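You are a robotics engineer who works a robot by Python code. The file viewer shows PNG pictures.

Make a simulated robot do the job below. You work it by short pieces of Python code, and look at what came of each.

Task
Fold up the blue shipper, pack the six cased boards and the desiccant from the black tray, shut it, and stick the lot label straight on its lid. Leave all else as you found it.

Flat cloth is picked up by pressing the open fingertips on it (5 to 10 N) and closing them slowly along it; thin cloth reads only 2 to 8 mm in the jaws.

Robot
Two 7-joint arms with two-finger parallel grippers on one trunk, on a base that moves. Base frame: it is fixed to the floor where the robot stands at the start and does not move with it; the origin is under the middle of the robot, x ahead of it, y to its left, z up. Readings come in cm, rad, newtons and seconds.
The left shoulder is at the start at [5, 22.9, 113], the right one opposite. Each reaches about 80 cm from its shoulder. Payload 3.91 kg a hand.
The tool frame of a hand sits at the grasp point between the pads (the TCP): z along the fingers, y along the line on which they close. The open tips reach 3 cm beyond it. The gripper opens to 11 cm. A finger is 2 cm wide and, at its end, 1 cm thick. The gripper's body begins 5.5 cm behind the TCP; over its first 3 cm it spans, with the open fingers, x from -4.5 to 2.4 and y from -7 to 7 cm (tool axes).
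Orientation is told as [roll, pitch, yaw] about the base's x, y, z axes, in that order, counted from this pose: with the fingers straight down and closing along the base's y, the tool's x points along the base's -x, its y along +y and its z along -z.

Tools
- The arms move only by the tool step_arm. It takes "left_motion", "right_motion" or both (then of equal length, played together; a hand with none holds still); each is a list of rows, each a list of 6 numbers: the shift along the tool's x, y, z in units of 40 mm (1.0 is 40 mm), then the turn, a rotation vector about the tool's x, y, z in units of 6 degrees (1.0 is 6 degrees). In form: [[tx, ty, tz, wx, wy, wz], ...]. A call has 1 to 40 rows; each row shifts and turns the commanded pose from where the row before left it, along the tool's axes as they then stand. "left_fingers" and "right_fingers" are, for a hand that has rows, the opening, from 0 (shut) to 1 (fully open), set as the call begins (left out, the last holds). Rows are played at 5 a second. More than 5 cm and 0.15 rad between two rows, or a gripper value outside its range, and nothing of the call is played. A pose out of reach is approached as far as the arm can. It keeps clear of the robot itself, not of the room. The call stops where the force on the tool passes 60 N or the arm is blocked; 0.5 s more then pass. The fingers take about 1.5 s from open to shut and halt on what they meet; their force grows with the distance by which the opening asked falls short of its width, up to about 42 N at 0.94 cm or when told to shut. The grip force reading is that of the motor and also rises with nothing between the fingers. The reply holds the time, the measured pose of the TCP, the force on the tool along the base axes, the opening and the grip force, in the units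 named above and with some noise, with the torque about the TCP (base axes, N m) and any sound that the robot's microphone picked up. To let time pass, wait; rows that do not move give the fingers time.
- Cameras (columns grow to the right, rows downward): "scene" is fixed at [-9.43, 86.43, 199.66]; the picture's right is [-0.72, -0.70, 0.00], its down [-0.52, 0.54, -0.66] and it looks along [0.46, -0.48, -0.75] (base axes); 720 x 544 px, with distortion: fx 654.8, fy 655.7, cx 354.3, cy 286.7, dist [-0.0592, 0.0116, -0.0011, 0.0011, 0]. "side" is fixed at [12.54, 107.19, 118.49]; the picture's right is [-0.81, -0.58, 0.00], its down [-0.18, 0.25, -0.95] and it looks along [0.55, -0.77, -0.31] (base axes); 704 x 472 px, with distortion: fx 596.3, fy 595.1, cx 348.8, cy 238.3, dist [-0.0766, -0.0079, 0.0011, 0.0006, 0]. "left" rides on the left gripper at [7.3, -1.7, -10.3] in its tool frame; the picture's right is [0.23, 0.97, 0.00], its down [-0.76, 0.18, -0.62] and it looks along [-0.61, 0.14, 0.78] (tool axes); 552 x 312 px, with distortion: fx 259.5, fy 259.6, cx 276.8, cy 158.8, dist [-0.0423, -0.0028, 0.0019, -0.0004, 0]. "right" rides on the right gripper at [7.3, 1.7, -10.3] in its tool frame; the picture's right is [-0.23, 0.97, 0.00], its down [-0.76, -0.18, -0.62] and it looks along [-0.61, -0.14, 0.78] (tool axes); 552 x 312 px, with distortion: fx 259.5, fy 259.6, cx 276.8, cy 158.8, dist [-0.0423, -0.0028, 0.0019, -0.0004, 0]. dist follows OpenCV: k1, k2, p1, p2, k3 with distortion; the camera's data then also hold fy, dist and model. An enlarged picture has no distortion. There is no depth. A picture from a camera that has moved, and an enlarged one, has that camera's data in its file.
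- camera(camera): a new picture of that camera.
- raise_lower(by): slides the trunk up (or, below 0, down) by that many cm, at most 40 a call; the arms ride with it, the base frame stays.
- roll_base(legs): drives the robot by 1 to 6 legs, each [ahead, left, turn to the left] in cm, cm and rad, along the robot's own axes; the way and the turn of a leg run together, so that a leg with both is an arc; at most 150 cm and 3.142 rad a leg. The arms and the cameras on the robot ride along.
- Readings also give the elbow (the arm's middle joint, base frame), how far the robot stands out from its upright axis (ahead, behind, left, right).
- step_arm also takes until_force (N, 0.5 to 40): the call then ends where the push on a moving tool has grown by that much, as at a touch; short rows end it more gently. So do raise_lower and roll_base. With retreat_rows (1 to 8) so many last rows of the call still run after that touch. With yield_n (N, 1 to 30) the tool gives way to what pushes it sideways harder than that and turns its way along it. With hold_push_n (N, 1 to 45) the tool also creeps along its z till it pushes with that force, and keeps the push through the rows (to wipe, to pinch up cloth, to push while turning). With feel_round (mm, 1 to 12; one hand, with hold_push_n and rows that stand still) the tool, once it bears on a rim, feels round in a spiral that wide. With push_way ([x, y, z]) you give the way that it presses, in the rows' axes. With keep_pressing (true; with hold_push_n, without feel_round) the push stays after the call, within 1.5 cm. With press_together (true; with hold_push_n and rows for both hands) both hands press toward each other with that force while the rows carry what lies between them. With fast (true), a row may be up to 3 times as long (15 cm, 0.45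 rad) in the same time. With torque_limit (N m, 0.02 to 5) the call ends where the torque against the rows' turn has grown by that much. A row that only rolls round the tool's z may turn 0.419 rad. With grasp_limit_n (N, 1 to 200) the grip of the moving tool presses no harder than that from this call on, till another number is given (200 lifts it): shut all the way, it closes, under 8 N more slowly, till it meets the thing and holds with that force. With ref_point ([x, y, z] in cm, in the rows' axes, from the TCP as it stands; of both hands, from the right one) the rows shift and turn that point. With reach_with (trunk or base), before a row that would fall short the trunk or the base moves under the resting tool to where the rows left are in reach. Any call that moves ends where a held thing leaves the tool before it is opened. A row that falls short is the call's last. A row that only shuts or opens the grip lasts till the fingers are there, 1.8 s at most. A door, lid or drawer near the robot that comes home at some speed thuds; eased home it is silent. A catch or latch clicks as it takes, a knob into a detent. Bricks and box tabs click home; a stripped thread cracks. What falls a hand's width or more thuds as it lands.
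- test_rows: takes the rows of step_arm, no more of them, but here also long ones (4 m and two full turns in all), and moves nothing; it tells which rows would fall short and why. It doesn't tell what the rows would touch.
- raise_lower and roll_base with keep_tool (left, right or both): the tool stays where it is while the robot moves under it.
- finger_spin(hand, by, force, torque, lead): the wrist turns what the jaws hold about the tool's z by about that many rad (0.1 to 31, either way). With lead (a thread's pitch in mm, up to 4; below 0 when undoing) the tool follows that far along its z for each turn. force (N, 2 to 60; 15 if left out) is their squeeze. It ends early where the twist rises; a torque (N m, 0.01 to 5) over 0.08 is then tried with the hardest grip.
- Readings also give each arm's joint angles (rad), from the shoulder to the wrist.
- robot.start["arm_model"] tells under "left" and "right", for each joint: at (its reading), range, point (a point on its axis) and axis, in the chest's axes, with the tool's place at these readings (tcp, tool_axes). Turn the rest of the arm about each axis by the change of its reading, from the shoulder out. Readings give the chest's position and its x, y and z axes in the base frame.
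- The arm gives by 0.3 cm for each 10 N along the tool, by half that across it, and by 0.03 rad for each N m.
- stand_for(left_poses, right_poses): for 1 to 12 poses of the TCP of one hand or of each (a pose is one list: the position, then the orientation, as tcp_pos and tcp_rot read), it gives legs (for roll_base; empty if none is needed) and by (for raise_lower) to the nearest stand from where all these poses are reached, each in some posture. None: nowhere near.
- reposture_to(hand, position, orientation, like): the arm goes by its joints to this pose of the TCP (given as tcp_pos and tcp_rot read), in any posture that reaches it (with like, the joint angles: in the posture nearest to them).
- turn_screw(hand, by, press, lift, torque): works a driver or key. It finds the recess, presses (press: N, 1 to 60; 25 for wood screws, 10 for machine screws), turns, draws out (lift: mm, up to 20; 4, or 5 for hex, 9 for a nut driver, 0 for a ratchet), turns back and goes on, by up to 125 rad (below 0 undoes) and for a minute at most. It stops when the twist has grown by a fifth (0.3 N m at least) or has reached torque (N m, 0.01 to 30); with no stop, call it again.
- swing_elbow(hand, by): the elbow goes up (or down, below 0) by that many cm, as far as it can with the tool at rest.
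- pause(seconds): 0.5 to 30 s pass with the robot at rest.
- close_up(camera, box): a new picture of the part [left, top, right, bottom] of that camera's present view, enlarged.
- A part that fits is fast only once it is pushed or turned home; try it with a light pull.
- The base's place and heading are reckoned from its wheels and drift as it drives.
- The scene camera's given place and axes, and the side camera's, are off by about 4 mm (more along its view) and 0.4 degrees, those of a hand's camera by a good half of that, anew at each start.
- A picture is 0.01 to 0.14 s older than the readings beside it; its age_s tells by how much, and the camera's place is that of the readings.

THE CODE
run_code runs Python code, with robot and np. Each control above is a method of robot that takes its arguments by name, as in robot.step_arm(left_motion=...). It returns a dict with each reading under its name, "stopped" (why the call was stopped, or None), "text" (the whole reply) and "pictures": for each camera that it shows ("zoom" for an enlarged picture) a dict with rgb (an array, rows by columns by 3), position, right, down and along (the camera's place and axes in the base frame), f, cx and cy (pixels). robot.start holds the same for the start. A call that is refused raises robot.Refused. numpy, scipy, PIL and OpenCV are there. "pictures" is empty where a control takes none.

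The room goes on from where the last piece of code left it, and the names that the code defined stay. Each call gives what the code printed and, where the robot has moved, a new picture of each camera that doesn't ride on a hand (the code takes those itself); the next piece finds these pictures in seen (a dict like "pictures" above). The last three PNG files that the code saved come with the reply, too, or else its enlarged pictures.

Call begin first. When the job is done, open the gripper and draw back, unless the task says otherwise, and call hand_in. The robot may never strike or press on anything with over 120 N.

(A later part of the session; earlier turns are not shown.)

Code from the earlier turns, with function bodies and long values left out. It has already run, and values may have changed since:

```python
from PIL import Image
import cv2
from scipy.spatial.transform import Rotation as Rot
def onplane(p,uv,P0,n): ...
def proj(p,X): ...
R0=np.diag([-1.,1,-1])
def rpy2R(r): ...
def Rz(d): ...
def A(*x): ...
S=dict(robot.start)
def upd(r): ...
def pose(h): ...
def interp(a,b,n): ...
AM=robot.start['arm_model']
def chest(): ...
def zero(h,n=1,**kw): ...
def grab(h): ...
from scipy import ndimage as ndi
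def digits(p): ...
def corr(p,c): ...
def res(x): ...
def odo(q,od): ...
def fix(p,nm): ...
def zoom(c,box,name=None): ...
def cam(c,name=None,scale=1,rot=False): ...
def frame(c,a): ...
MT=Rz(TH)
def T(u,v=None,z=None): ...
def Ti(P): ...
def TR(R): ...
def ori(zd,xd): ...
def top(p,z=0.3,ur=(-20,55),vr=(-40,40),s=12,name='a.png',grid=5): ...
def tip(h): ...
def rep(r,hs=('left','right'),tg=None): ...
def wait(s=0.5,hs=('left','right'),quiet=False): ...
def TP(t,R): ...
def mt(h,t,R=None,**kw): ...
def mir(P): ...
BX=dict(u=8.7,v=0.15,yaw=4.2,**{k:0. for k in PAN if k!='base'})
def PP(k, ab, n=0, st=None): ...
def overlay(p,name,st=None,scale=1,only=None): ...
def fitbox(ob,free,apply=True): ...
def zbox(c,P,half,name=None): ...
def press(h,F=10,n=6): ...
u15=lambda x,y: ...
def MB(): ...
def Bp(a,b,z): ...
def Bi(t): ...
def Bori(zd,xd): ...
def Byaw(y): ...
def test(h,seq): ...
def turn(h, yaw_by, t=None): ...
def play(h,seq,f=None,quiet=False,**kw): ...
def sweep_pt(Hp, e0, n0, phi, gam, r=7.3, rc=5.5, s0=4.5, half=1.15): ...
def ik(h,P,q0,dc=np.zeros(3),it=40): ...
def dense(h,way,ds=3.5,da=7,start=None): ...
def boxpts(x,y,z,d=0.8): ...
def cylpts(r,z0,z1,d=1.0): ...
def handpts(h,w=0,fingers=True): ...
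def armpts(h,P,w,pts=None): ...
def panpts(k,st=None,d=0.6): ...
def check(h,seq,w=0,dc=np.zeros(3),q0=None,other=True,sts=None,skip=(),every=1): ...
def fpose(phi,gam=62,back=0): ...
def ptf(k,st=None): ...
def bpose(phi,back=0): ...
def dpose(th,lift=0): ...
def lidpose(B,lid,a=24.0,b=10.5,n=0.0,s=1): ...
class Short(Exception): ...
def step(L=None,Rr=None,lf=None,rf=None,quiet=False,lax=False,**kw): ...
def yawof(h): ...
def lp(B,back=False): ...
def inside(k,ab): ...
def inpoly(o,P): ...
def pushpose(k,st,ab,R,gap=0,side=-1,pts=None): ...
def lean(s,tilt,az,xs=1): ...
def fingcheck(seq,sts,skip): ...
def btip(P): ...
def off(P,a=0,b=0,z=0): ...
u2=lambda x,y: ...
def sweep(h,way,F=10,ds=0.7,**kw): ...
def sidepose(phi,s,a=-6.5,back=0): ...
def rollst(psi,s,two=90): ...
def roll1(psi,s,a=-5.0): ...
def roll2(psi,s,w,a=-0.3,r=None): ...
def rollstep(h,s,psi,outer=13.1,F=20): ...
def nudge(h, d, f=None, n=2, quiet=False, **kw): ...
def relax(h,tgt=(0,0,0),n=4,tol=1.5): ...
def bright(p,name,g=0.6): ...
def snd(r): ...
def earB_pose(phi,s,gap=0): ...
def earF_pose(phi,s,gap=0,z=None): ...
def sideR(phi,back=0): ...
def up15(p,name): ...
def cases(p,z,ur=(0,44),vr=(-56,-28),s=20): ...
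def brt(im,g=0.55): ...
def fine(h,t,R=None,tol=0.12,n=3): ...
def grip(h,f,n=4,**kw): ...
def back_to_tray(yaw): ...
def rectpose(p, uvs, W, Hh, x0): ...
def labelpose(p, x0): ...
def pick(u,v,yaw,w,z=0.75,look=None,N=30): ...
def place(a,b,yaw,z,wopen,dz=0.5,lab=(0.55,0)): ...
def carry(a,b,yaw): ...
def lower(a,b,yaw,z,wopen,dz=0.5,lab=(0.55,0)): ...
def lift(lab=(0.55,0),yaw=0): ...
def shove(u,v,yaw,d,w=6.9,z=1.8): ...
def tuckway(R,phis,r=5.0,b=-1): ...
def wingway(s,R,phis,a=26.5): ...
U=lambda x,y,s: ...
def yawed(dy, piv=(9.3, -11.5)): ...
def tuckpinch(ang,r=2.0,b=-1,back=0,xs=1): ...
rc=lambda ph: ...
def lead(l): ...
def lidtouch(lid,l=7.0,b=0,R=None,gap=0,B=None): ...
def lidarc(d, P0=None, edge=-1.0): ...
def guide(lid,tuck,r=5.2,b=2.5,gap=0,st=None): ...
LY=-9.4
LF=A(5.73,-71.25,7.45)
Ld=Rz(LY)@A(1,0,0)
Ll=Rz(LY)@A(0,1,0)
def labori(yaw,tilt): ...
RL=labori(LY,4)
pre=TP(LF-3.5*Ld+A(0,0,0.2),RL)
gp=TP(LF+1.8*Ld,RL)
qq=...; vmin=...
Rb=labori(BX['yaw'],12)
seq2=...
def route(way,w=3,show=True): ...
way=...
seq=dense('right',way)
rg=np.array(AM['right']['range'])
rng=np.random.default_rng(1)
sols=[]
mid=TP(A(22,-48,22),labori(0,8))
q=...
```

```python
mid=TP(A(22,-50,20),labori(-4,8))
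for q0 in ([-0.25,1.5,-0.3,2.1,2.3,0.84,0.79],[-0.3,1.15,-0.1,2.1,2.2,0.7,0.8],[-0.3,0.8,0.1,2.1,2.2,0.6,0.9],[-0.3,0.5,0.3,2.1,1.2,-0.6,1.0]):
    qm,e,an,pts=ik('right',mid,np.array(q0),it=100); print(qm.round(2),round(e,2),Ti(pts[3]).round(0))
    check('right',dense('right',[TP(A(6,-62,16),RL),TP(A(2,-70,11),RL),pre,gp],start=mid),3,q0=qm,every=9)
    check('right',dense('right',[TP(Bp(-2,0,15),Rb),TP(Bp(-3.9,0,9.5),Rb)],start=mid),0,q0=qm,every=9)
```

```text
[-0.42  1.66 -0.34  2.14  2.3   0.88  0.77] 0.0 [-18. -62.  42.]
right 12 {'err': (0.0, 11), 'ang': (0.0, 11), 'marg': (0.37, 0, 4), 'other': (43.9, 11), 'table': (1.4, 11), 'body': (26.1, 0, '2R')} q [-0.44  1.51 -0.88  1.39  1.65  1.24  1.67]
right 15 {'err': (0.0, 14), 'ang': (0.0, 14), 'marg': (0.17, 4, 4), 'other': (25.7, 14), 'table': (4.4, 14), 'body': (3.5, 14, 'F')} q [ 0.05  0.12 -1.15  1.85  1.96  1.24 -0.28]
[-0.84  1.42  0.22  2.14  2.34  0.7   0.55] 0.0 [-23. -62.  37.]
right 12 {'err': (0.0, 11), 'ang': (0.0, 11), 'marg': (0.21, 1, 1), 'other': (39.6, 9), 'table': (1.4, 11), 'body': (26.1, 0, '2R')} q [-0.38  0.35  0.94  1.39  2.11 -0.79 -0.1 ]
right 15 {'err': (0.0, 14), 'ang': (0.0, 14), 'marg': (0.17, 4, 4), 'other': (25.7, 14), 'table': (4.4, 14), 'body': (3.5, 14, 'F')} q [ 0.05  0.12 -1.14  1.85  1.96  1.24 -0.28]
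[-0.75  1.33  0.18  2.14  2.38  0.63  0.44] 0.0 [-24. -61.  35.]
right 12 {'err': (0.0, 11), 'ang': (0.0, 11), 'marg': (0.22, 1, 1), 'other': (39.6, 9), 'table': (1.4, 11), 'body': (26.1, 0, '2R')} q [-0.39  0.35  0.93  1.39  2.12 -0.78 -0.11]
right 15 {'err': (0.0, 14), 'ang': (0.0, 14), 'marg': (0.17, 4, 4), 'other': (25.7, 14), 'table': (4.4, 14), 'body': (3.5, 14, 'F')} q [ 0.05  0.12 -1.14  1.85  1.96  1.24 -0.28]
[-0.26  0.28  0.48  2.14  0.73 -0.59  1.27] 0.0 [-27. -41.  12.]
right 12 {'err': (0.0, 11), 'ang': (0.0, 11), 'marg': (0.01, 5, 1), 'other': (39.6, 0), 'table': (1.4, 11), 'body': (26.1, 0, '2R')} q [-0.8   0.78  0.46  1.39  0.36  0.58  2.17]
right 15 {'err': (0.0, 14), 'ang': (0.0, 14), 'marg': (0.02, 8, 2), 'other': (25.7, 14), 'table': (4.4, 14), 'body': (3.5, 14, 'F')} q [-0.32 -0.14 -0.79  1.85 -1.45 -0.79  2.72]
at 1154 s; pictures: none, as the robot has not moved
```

```python
seq=dense('right',[TP(A(14,-55,22),Byaw(-40)),TP(A(19,-45,22),TR(Rz(-95)@R0))]); test('right',seq)
r=play('right',seq,f=3/11,quiet=True); rep(r,['right'])
mid=TP(A(24,-48,23),labori(-4,10))
qm,e,an,pts=ik('right',mid,np.array([-0.1,1.6,-0.6,2.14,2.3,0.85,0.75]),it=100); print(qm,e)
rpy=Rot.from_matrix(mid[1]@R0.T).as_euler('xyz'); print(np.abs(rpy2R(rpy)-mid[1]).max())
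r=upd(robot.reposture_to(hand='right',position=[float(x) for x in mid[0]],orientation=[float(x) for x in rpy],like=[float(x) for x in qm])); rep(r); print(S['right_joint angles'],Ti(S['right_elbow']))
way=[TP(A(6,-62,16),RL),TP(A(2,-70,11),RL),pre]
seq=dense('right',way+[gp]); check('right',seq,3,every=3); test('right',seq)
```

```text
right every row is in reach
R tip [ 18.91 -45.01  21.91] z [-0. -0. -1.] F [-0.5  0.5 -0.6] w 3.06 0.1 
[-0.05  1.55 -0.53  2.17  2.55  0.77  0.47] 0.0002500784084900886
2.220446049250313e-16
L tip [ 4.87 32.32 38.02] z [-0.02 -0.82 -0.57] F [-0.4 -0.1  0. ] w 0.0 32.4 
R tip [ 24.01 -47.89  23.19] z [ 0.98 -0.07 -0.17] F [ 0.3 -0.1 -0.2] w 3.06 0.1 
[0.229, 1.559, -0.803, 2.185, 2.559, 0.784, 0.471] [-19.44 -62.15  40.92]
right 13 {'err': (0.0, 12), 'ang': (0.0, 12), 'marg': (0.32, 0, 4), 'other': (43.7, 12), 'table': (1.4, 12), 'body': (26.1, 0, '2R')} q [-0.02  1.49 -1.33  1.35  1.67  1.26  1.68]
right every row is in reach
at 1163 s; pictures: scene, side
```

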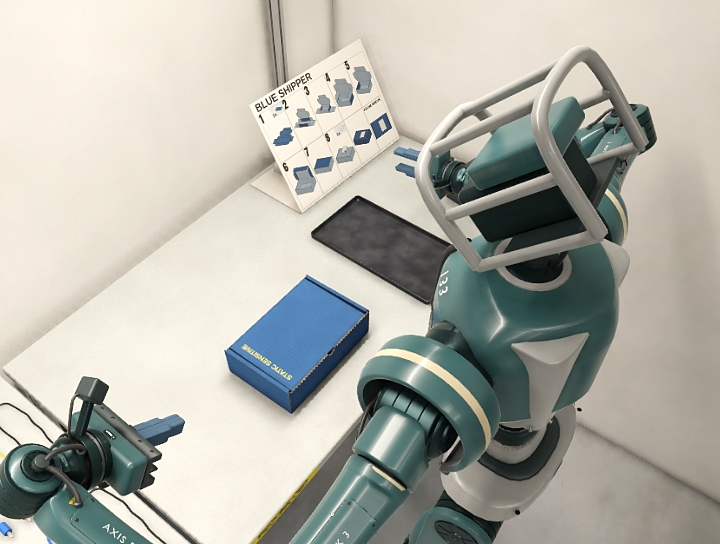

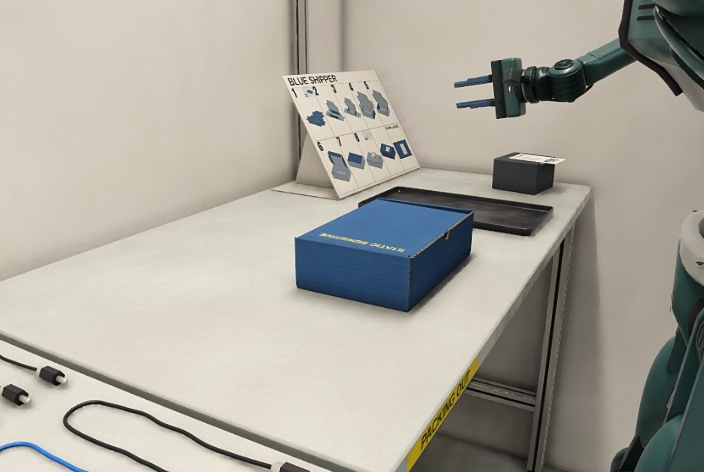

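```python
r=play('right',dense('right',way[:2],ds=2.5),quiet=True); rep(r,['right'])
sweep('right',[pre],F=4,quiet=True); print(fine('right',LF-3.5*Ld+A(0,0,0.2),RL)); wait(0.5,hs=('right',)); print(S['right_joint angles'],Ti(S['right_elbow']))
p3=cam('right'); Image.fromarray(np.asarray(p3['rgb']).astype(np.uint8)).resize((1104,624),Image.LANCZOS).save('a.png')
zs2=zbox('side',A(4,-71,7),9,'b.png')
LC=[LF+3.8*Ll,LF-3.8*Ll,LF-3.8*Ll+11.4*Ld,LF+3.8*Ll+11.4*Ld]
print((proj(p3,T(np.array(LC)))+.5)*2-.5)
```

```text
R tip [  2.01 -70.17  11.03] z [ 0.99 -0.15 -0.07] F [ 0.7 -0.2  0.2] w 3.06 0.1 
[0.13 0.04 0.09]
  R tip [  2.41 -70.64   7.74] meanF [ 0.26 -0.23 -0.1 ] M [-0.01  0.02  0.02] w 3.06
[-0.093, 1.527, -1.417, 1.431, 1.716, 1.428, 1.658] [-20.81 -62.05  38.93]
[[521.64  78.35]
 [573.75 281.8 ]
 [580.82 162.46]
 [549.01  12.96]]
at 1170 s; pictures: scene, side, a.png, b.png
```

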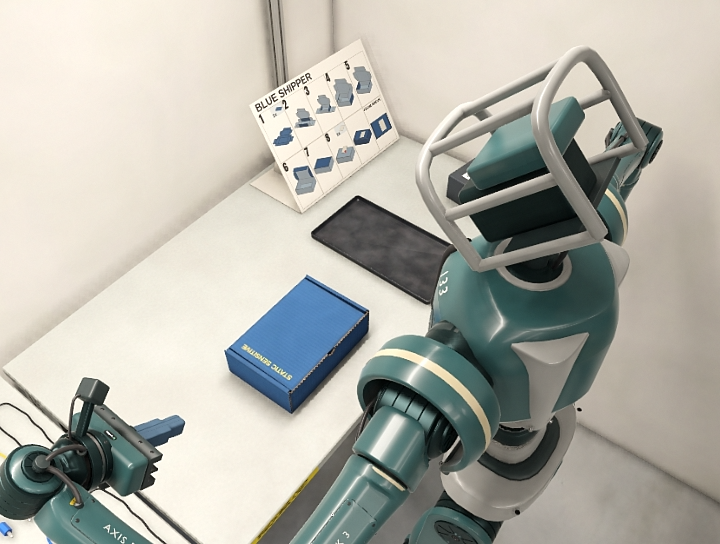

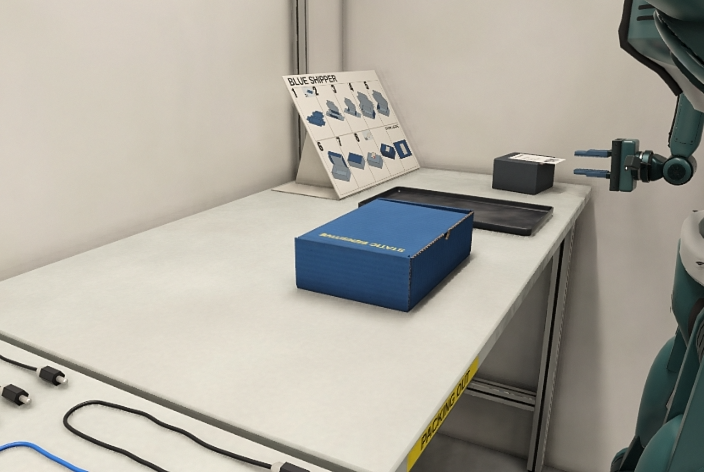

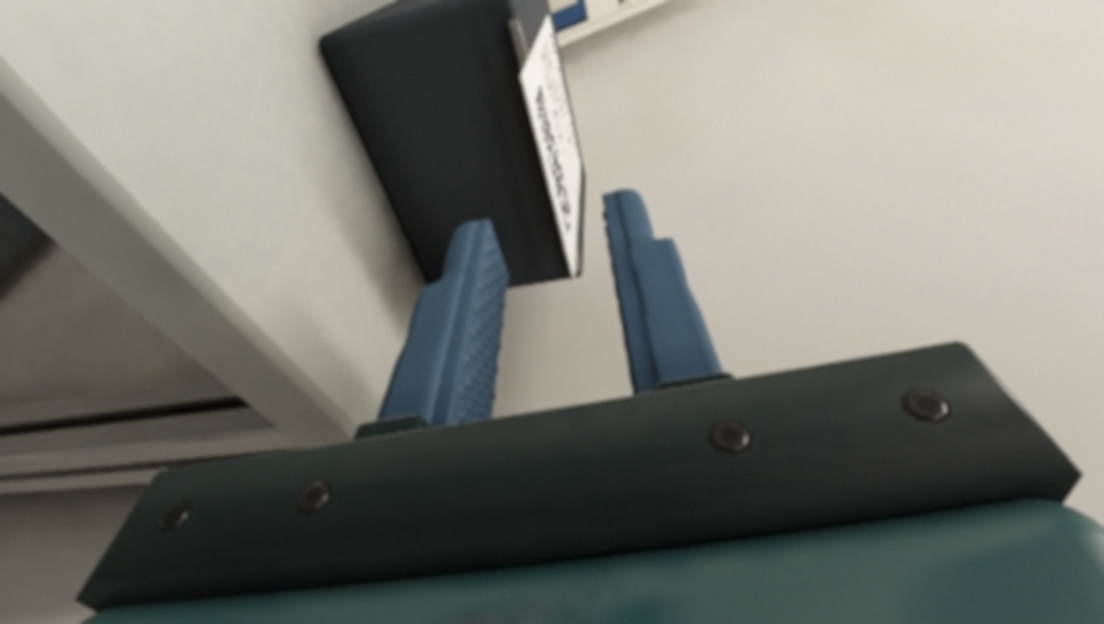

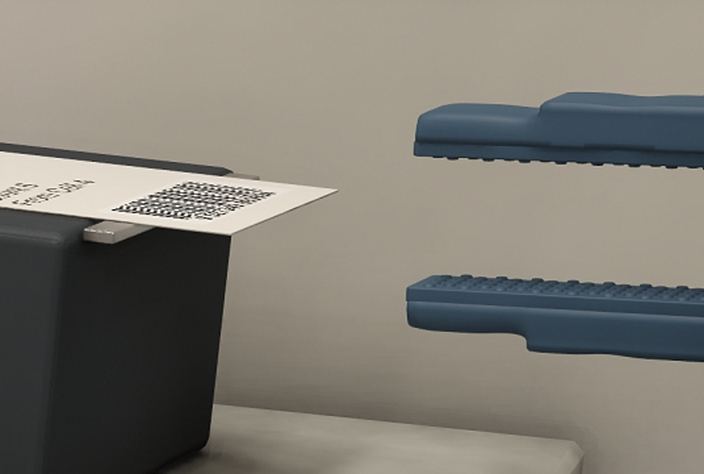

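```python
tg=LF+1.8*Ld+A(0,0,-0.03)
sweep('right',[TP(tg,RL)],F=2.5,ds=0.4,quiet=True); print(fine('right',tg,RL,tol=0.07))
grip('right',0.7/11,5); wait(0.5,hs=('right',))
z3=zoom('right',[200,40,360,200],'a.png')
zs2=zbox('side',A(6,-71,7.4),5,'b.png')
```

```text
[-0.04 -0.02 -0.02]
  R tip [  7.46 -71.57   7.4 ] meanF [-0.48  0.02  0.04] M [0.01 0.03 0.03] w 0.66
at 1176 s; pictures: scene, side, a.png, b.png
```

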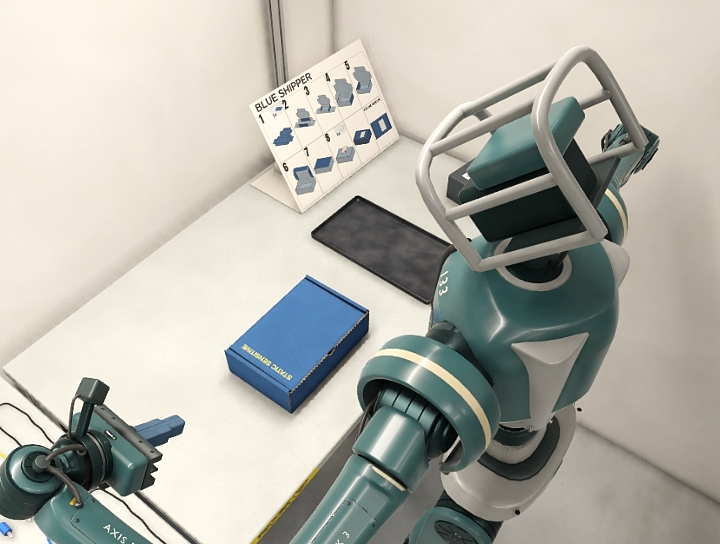

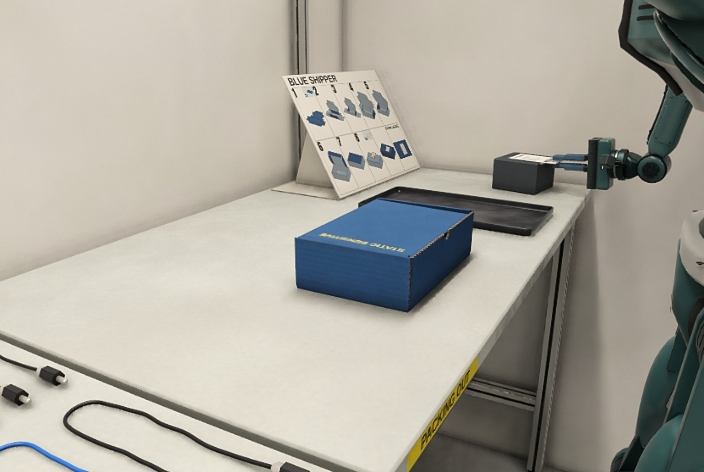

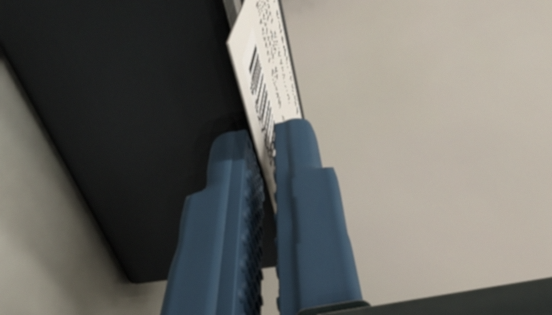

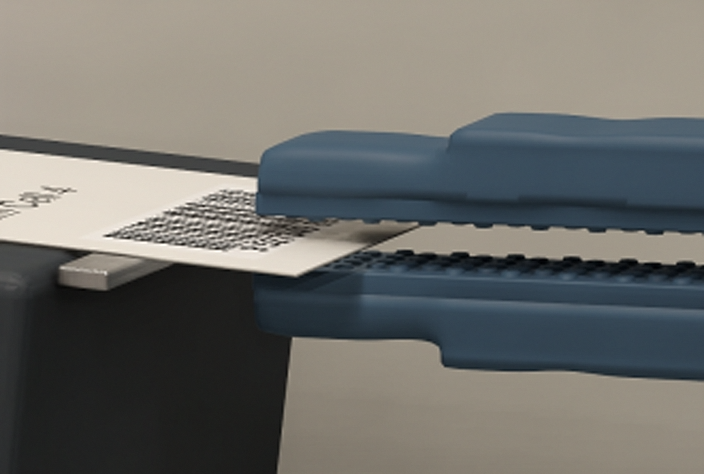

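```python
rep(grip('right',0,5),['right']); wait(0.5,hs=('right',))
t=tip('right')
r=play('right',dense('right',[TP(t-1.5*Ld+A(0,0,0.4),RL)],ds=0.15),until_force=6,quiet=True); rep(r,['right']); wait(0.5,hs=('right',))
z3=zoom('right',[200,0,360,160],'a.png')
zs2=zbox('side',A(11,-71,6),11,'b.png')
```

```text
R tip [  7.59 -71.68   7.7 ] z [ 0.98 -0.16 -0.05] F [ 0.  -0.5  2.2] w 0.01 39.2 
  R tip [  7.59 -71.68   7.7 ] meanF [0.01 0.21 2.45] M [-0.07 -0.56 -0.02] w 0.01
STOPPED stopped in row 4 (right hand): the force on the tool changed by as much as was asked; the commanded pose now lies on the row's line, as far along as the tool got
R tip [  7.41 -71.66   7.65] z [ 0.99 -0.16 -0.05] F [0.5 0.4 3.2] w 0.01 39.1 
  STOPPED: stopped in row 4 (right hand): the force on the tool changed by as much as was asked; the commanded pose now lies on the row's line, as far along as t
  R tip [  7.36 -71.67   7.61] meanF [ 0.88 -0.22  3.56] M [-0.01 -0.52  0.01] w 0.01
at 1180 s; pictures: scene, side, a.png, b.png
```

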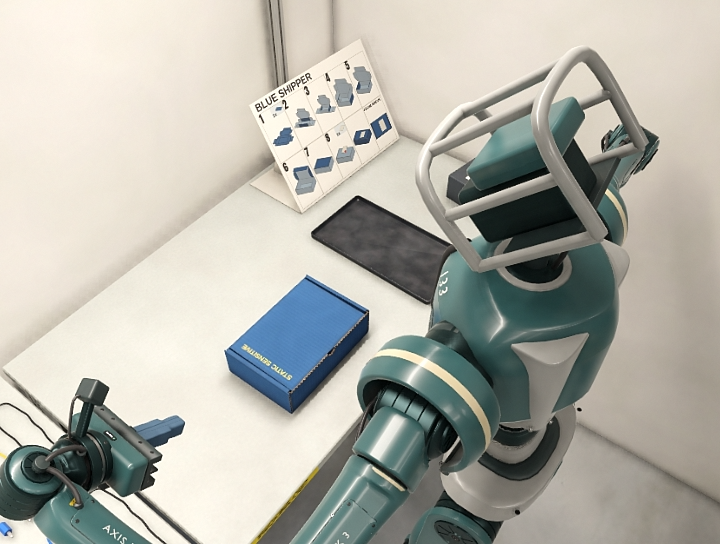

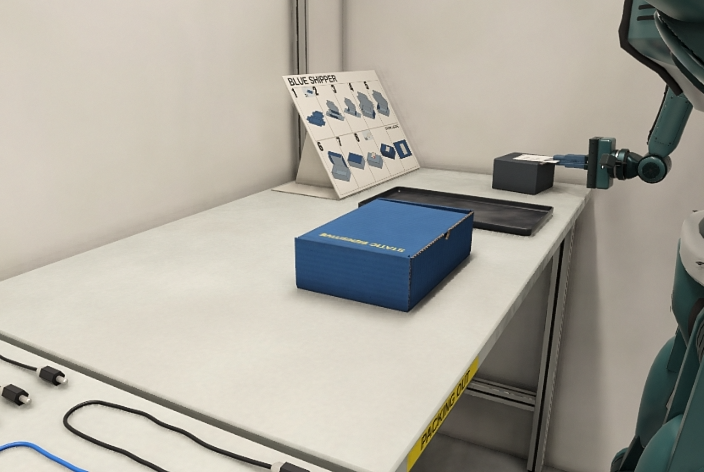

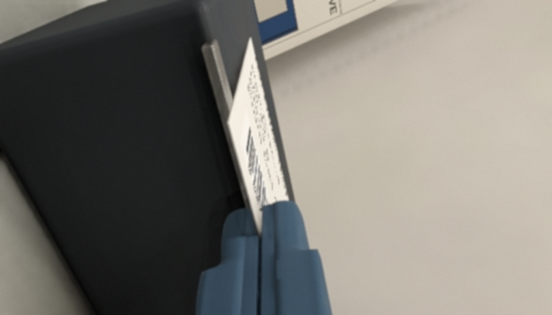

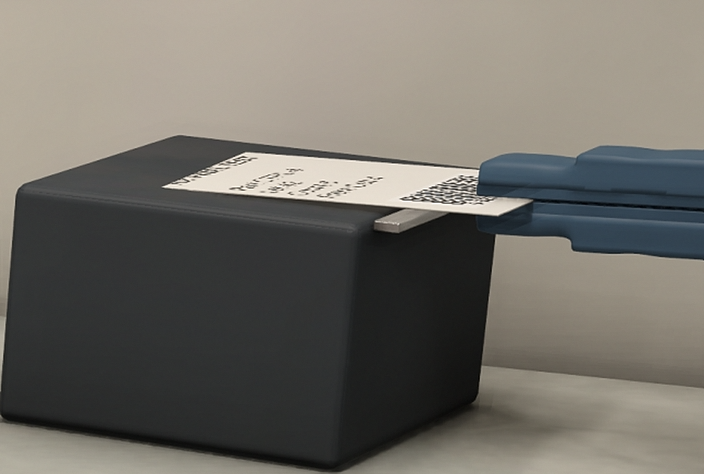

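```python
t=tip('right')
r=play('right',dense('right',[TP(t-0.1*Ld+A(0,0,0.8),labori(LY,2.5)),TP(t-0.6*Ld+A(0,0,2.5),labori(LY,2))],ds=0.15),until_force=9,quiet=True); rep(r,['right']); wait(0.5,hs=('right',))
z3=zoom('right',[200,0,360,160],'a.png')
zs2=zbox('side',A(11,-71,7),11,'b.png')
```

```text
R tip [  6.71 -71.6    9.82] z [ 0.98 -0.16 -0.05] F [-0.1  0.1  0.3] w 0.01 39.5 
  R tip [  6.71 -71.6    9.81] meanF [ 0.44 -0.22  0.23] M [-0.02 -0.01  0.01] w 0.01
at 1185 s; pictures: scene, side, a.png, b.png
```

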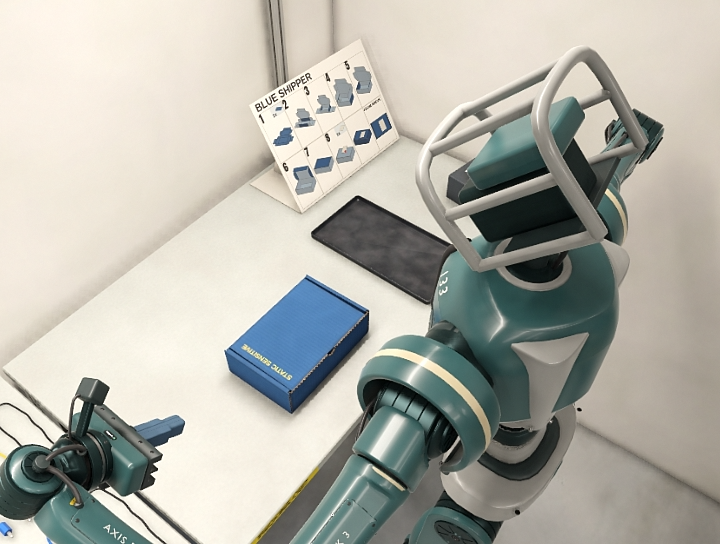

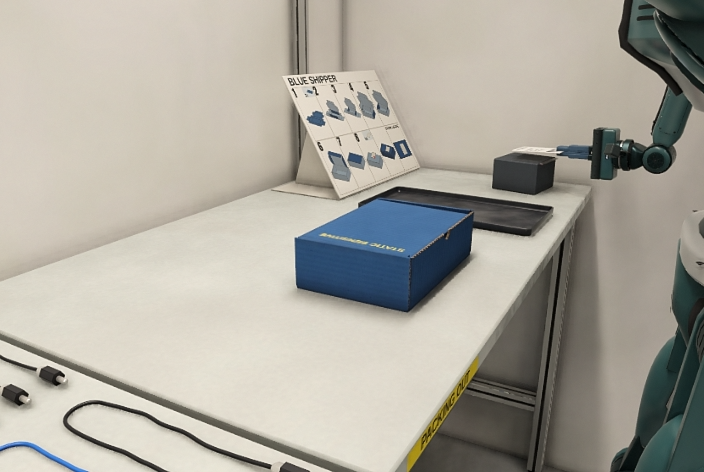

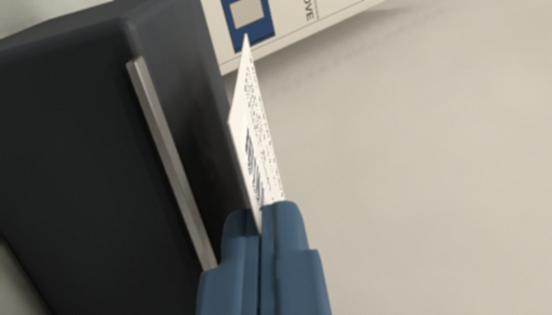

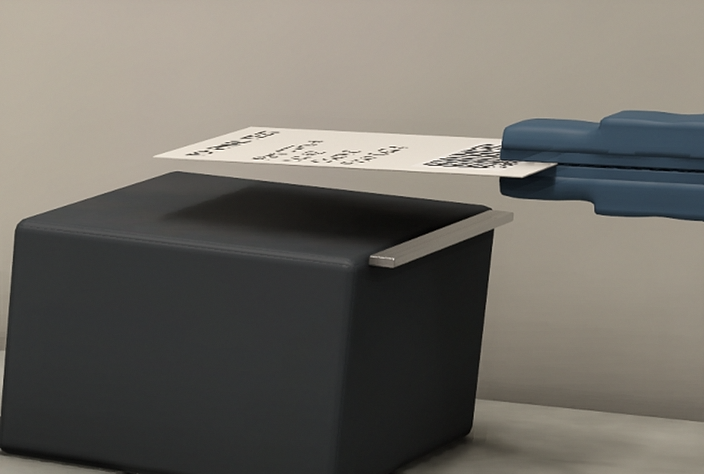

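```python
way=[TP(A(6.5,-70,16),labori(LY,2)),TP(A(8,-62,18),labori(LY,5)),TP(A(20,-48,18),labori(-3,10))]
seq=dense('right',way,ds=2); test('right',seq); r=play('right',seq,quiet=True); rep(r,['right'])
wayL=[TP(A(12,22,26),lean(1,40,0,-1)),TP(Bp(-1,10,20),Byaw(45)),TP(Bp(-2,0,19),Byaw(0))]
seq=dense('left',wayL); check('left',seq,11,every=3); test('left',seq)
```

```text
right every row is in reach
R tip [ 19.99 -47.98  18.  ] z [ 0.98 -0.05 -0.17] F [0.6 0.1 0.2] w 0.01 38.7 
left 21 {'err': (11.0, 20), 'ang': (17.3, 20), 'marg': (0.0, 12, 2), 'other': (24.8, 20), 'table': (19.0, 20), 'body': (19.2, 20, 'lid')} q [-1.15  2.57  1.11  1.78 -1.28  1.16 -1.81]
left left hand would fall short: row 14, 15, 16, 17, 18, 19, 20, 21 (row 14: joint 1, 2 at its end (1 is at the shoulder); short by 1.0 cm and 0.052 rad; another posture of the arm reaches the last pose; with reach_with the robot looks for a place from which the rows are in reach)
at 1189 s; pictures: scene, side
```

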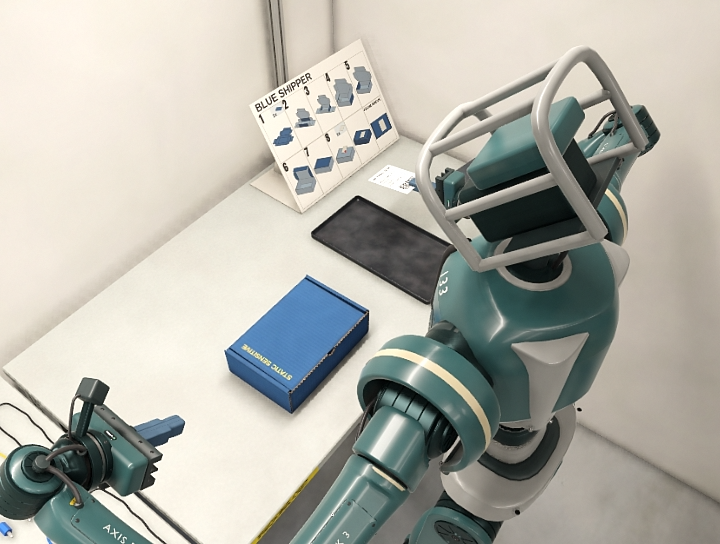

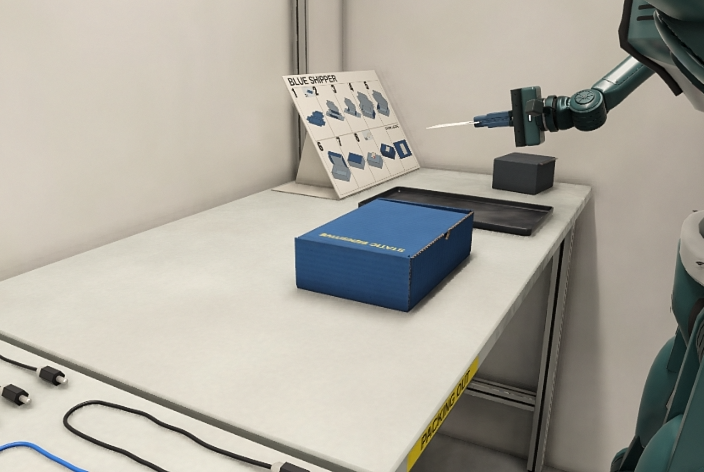

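```python
print(S['left_joint angles'])
wayL=[TP(A(12,22,22),lean(1,75,0,-1)),TP(A(20,10,18),lean(1,70,0,-1)),TP(Bp(2,8,16),lean(1,35,0,-1)),TP(Bp(0,4,17),Byaw(70)),TP(Bp(-2,0,19),Byaw(0))]
seq=dense('left',wayL); check('left',seq,11,every=3); test('left',dense('left',wayL,ds=5,da=10))
```

```text
[-0.105, 1.292, 0.684, 1.627, -0.764, 2.004, -1.161]
left 32 {'err': (0.0, 31), 'ang': (0.0, 31), 'marg': (0.12, 0, 6), 'other': (24.8, 31), 'table': (15.4, 15), 'body': (13.9, 15, '2L')} q [ 1.44  0.33 -1.45  1.7  -1.68  1.66 -1.79]
left every row is in reach
at 1189 s; pictures: scene, side
```

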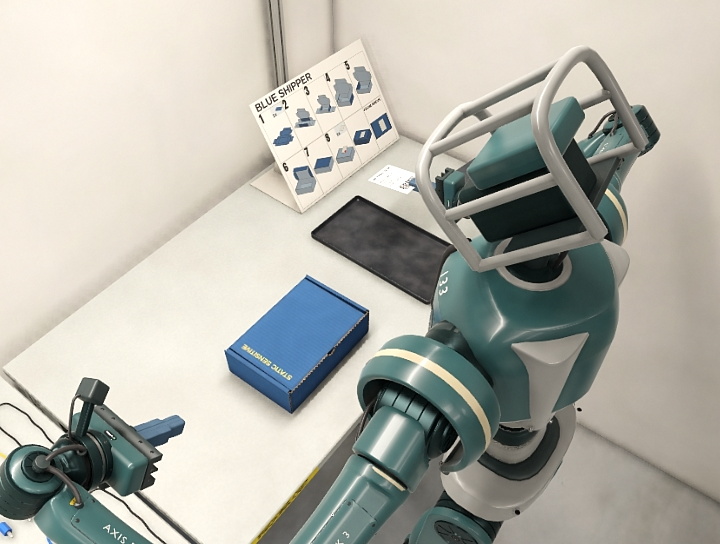

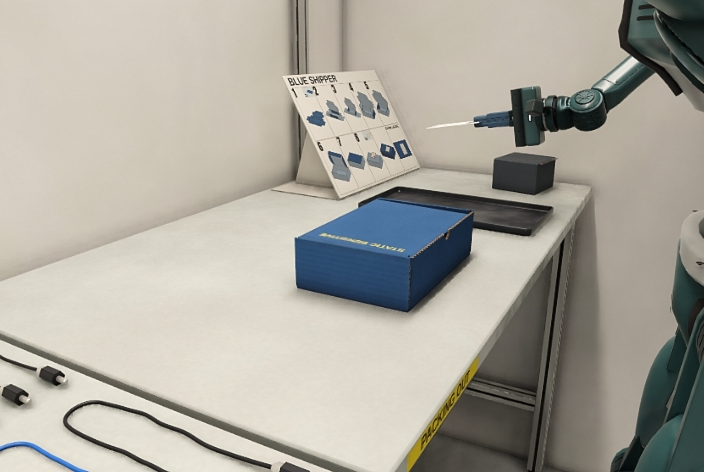

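```python
wayL[-1]=TP(Bp(-3,0,20),Byaw(0))
r=play('left',dense('left',wayL),f=1,quiet=True); rep(r,['left']); wait(0.5,quiet=True); print(S['left_joint angles'])
pl=cam('left'); overlay(pl,'a.png',scale=2,only=['lid','sL','sR','F'])
top(pl,7.55,(6,32),(-24,12),28,'b.png',2)
zc=zoom('scene',[355,100,405,150],'c.png')
```

```text
L tip [15.98 -6.12 20.11] z [-0. -0. -1.] F [ 0.  -0.8  0.3] w 11.0 0.1 
[1.391, 0.33, -1.349, 1.756, -1.71, 1.759, -1.768]
at 1197 s; pictures: scene, side, a.png, b.png, c.png
```

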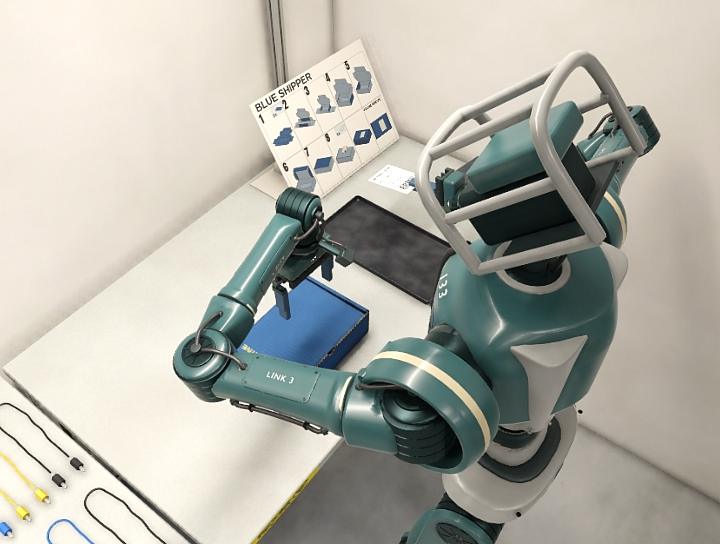

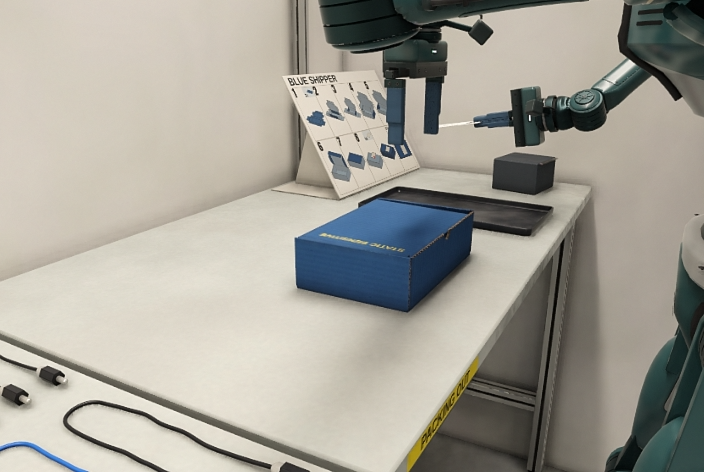

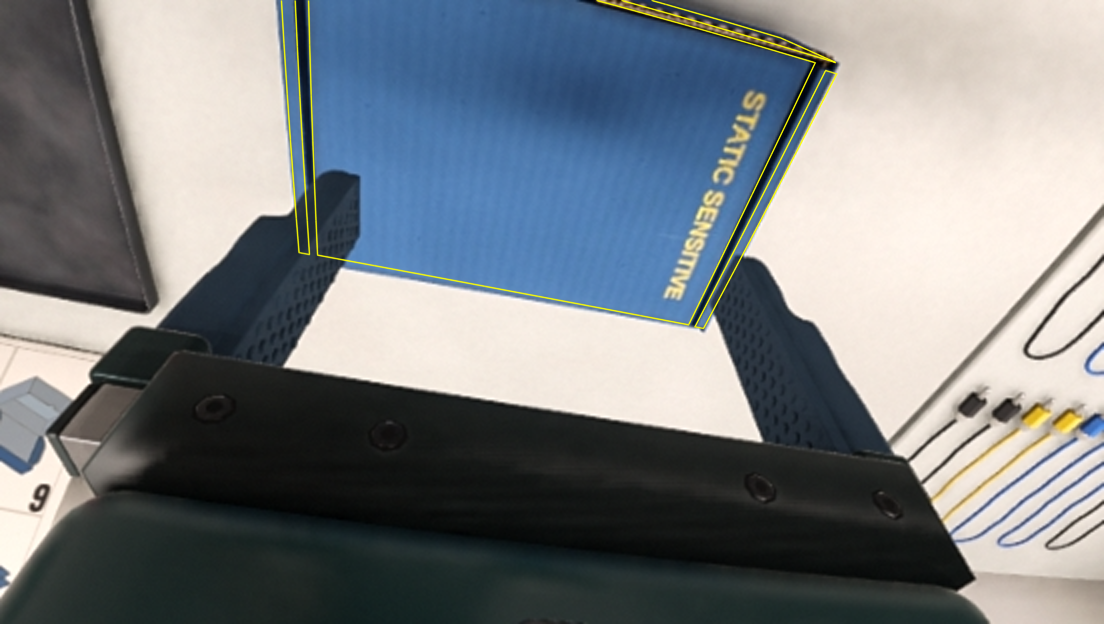

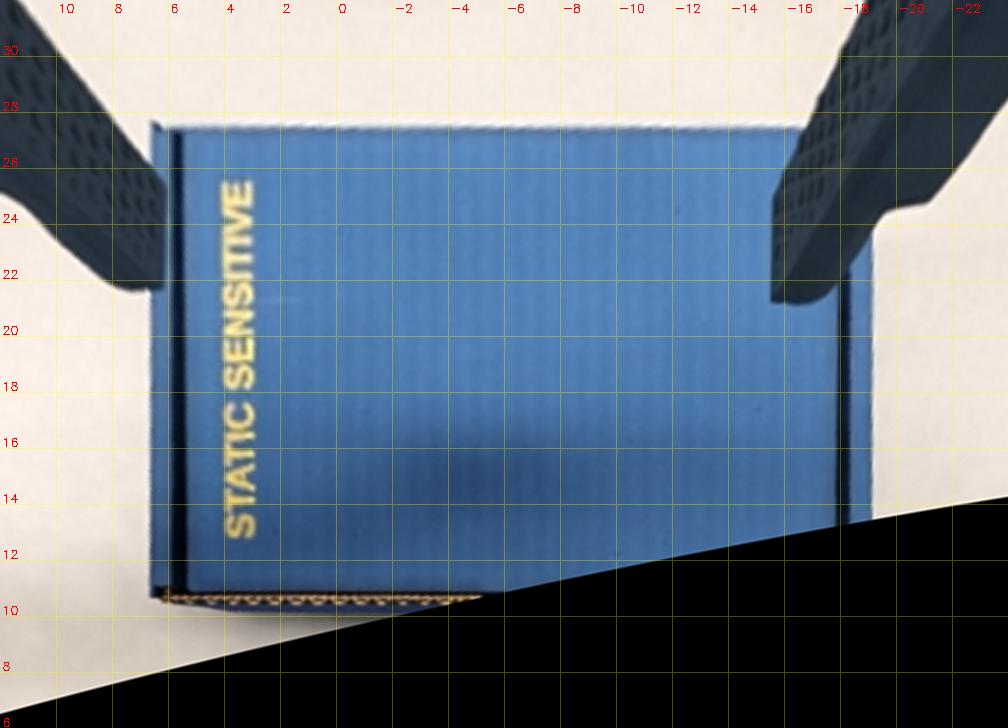

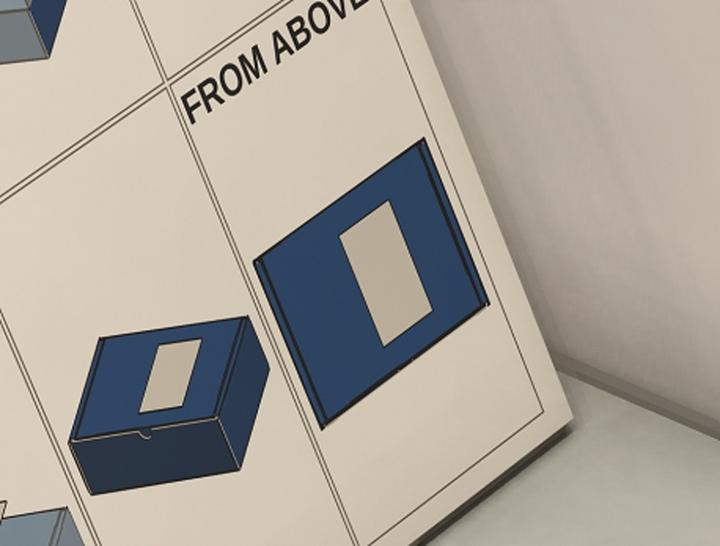

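```python
Hm=cv2.getPerspectiveTransform(np.float32([(255,261),(424,139),(489,304),(322,429)]),np.float32([(8.5,13),(8.5,-13),(-8.5,-13),(-8.5,13)]))
Lc=cv2.perspectiveTransform(np.float32([[(339,236),(389,200),(433,311),(384,347)]]),Hm)[0]; print(Lc.round(2),Lc.mean(0))
BX.update(u=19.0,v=-6.27,yaw=0.0,B=90.5,lid=91.0)
LB=float(Lc.mean(0)[1]); LA=float(Lc.mean(0)[0])
# left hand waits behind and above the label's far end
seq=dense('left',[TP(Bp(5.5,LB+1,19),Byaw(0))]); play('left',seq,quiet=True)
th=11.5; Rb=labori(BX['yaw'],th)
def labtip(h): return Bp(LA+5.7-9.6*np.cos(np.radians(th)),LB,7.5+9.6*np.sin(np.radians(th))+h)
way=[TP(A(17,-35,16),labori(0,th)),TP(labtip(4),Rb),TP(labtip(1.5),Rb)]
seq=dense('right',way+[TP(labtip(0),Rb)],ds=2); check('right',seq,0,every=2); test('right',seq); print(Bi(labtip(0)))
```

```text
[[ 5.68  1.9 ]
 [ 5.66 -5.82]
 [-5.73 -5.83]
 [-5.69  1.78]] [-0.02 -1.99]
right 24 {'err': (0.0, 23), 'ang': (0.0, 23), 'marg': (0.15, 6, 4), 'other': (8.7, 16), 'table': (4.2, 23), 'body': (3.2, 23, 'F')} q [ 0.23  0.26 -1.33  1.9   2.09  1.39 -0.16]
right every row is in reach
[-3.73 -1.99  9.41]
at 1198 s; pictures: scene, side
```

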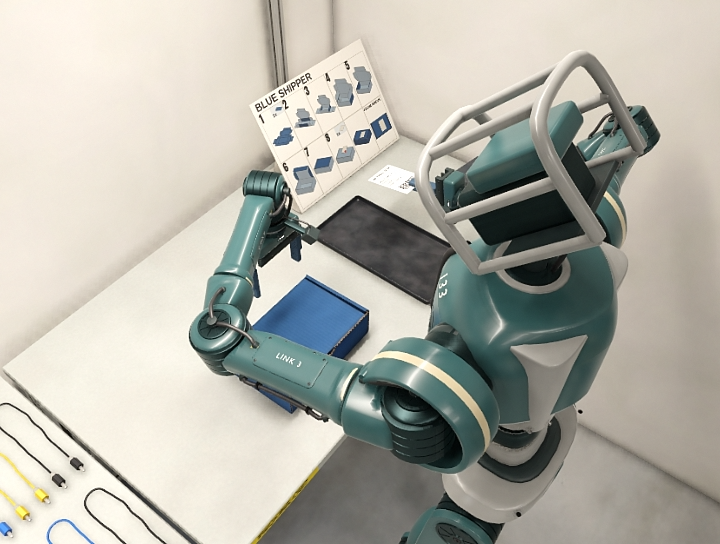

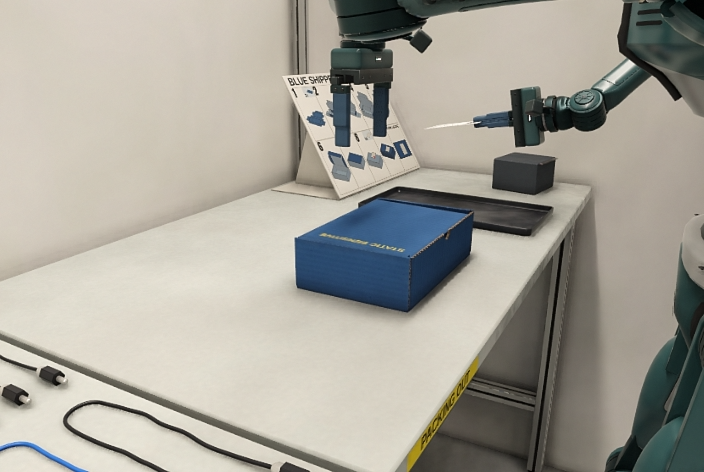

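```python
r=play('right',dense('right',way[:2],ds=2),quiet=True); rep(r,['right'])
sweep('right',[way[2]],F=3,ds=0.4,quiet=True); print(fine('right',labtip(1.5),Rb)); print(S['right_joint angles'],Ti(S['right_elbow']))
play('left',dense('left',[TP(Bp(-1,LB,20),Byaw(0))]),quiet=True); wait(0.5)
pl=cam('left','a.png',2)
def labelfit(p,P0,n,name='b.png'):
    im=cv2.resize(np.asarray(p['rgb']).astype(np.float32),None,fx=3,fy=3,interpolation=cv2.INTER_CUBIC); r,g,b=im[...,0],im[...,1],im[...,2]
    m=(r>0.8*b)&(r>120); m=ndi.binary_opening(ndi.binary_fill_holes(ndi.binary_closing(m,iterations=2)),iterations=2); lab,k=ndi.label(m)
    c=((proj(p,P0)[0]+.5)*3).astype(int); m=lab==lab[c[1],c[0]]
    cnt=max(cv2.findContours(m.astype(np.uint8),cv2.RETR_EXTERNAL,cv2.CHAIN_APPROX_NONE)[0],key=len)[:,0,:]
    P=np.array([Bi(Ti(onplane(p,(q+.5)/3-.5,P0,n))) for q in cnt[::2]])
    (cx,cy),(w,h),an=cv2.minAreaRect(P[:,:2].astype(np.float32)); an=(an+45)%90-45
    out={}
    for nm,sel,ax in (('left',(P[:,1]>cy+3.5)&(abs(P[:,0]-cx)<4.8),0),('right',(P[:,1]<cy-3.5)&(abs(P[:,0]-cx)<4.8),0),('far',(P[:,0]>cx+5.2)&(abs(P[:,1]-cy)<3.2),1)):
        if sel.sum()>10:
            k_=np.polyfit(P[sel,ax]-(cx,cy)[ax],P[sel,1-ax],1); out[nm]=(round(k_[1],2),round(np.degrees(k_[0])*(1 if ax==0 else -1),2))
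    print('centre',round(cx,2),round(cy,2),'size',round(w,2),round(h,2),'yaw',round(an,2),out)
    return cx,cy,an
Pq=pose('right'); labelfit(pl,Pq[0]+8.5*Pq[1][:,2],Pq[1][:,1]); print(btip(Pq),Pq[1].T@MT)
top(pl,7.55,(6,32),(-24,12),28,'b.png',2); zbox('side',Bp(-2,-2,9),14,'c.png')
```

```text
R tip [15.05 -7.93 13.34] z [ 0.98  0.   -0.2 ] F [ 0.3  0.2 -0.2] w 0.01 39.1 
[ 0.12 -0.18  0.12]
[0.234, 0.265, -1.306, 1.948, 2.11, 1.393, -0.213] [-13.03 -37.76  12.45]
  L tip [18.02 -8.24 19.76] meanF [ 0.05  0.44 -0.24] M [-0.01  0.01 -0.01] w 11.0
  R tip [15.38 -8.45 11.01] meanF [-0.01  0.12  0.09] M [-0.03  0.02 -0.01] w 0.01
centre 0.19 -2.18 size 11.36 7.79 yaw 0.01 {'left': (np.float64(1.68), np.float64(0.06)), 'right': (np.float64(-6.03), np.float64(-0.16)), 'far': (np.float64(5.83), np.float64(0.02))}
[-3.62 -2.18 11.01] [[-0.    1.    0.  ]
 [ 0.2  -0.    0.98]
 [ 0.98  0.   -0.2 ]]
at 1207 s; pictures: scene, side, a.png, b.png, c.png
```

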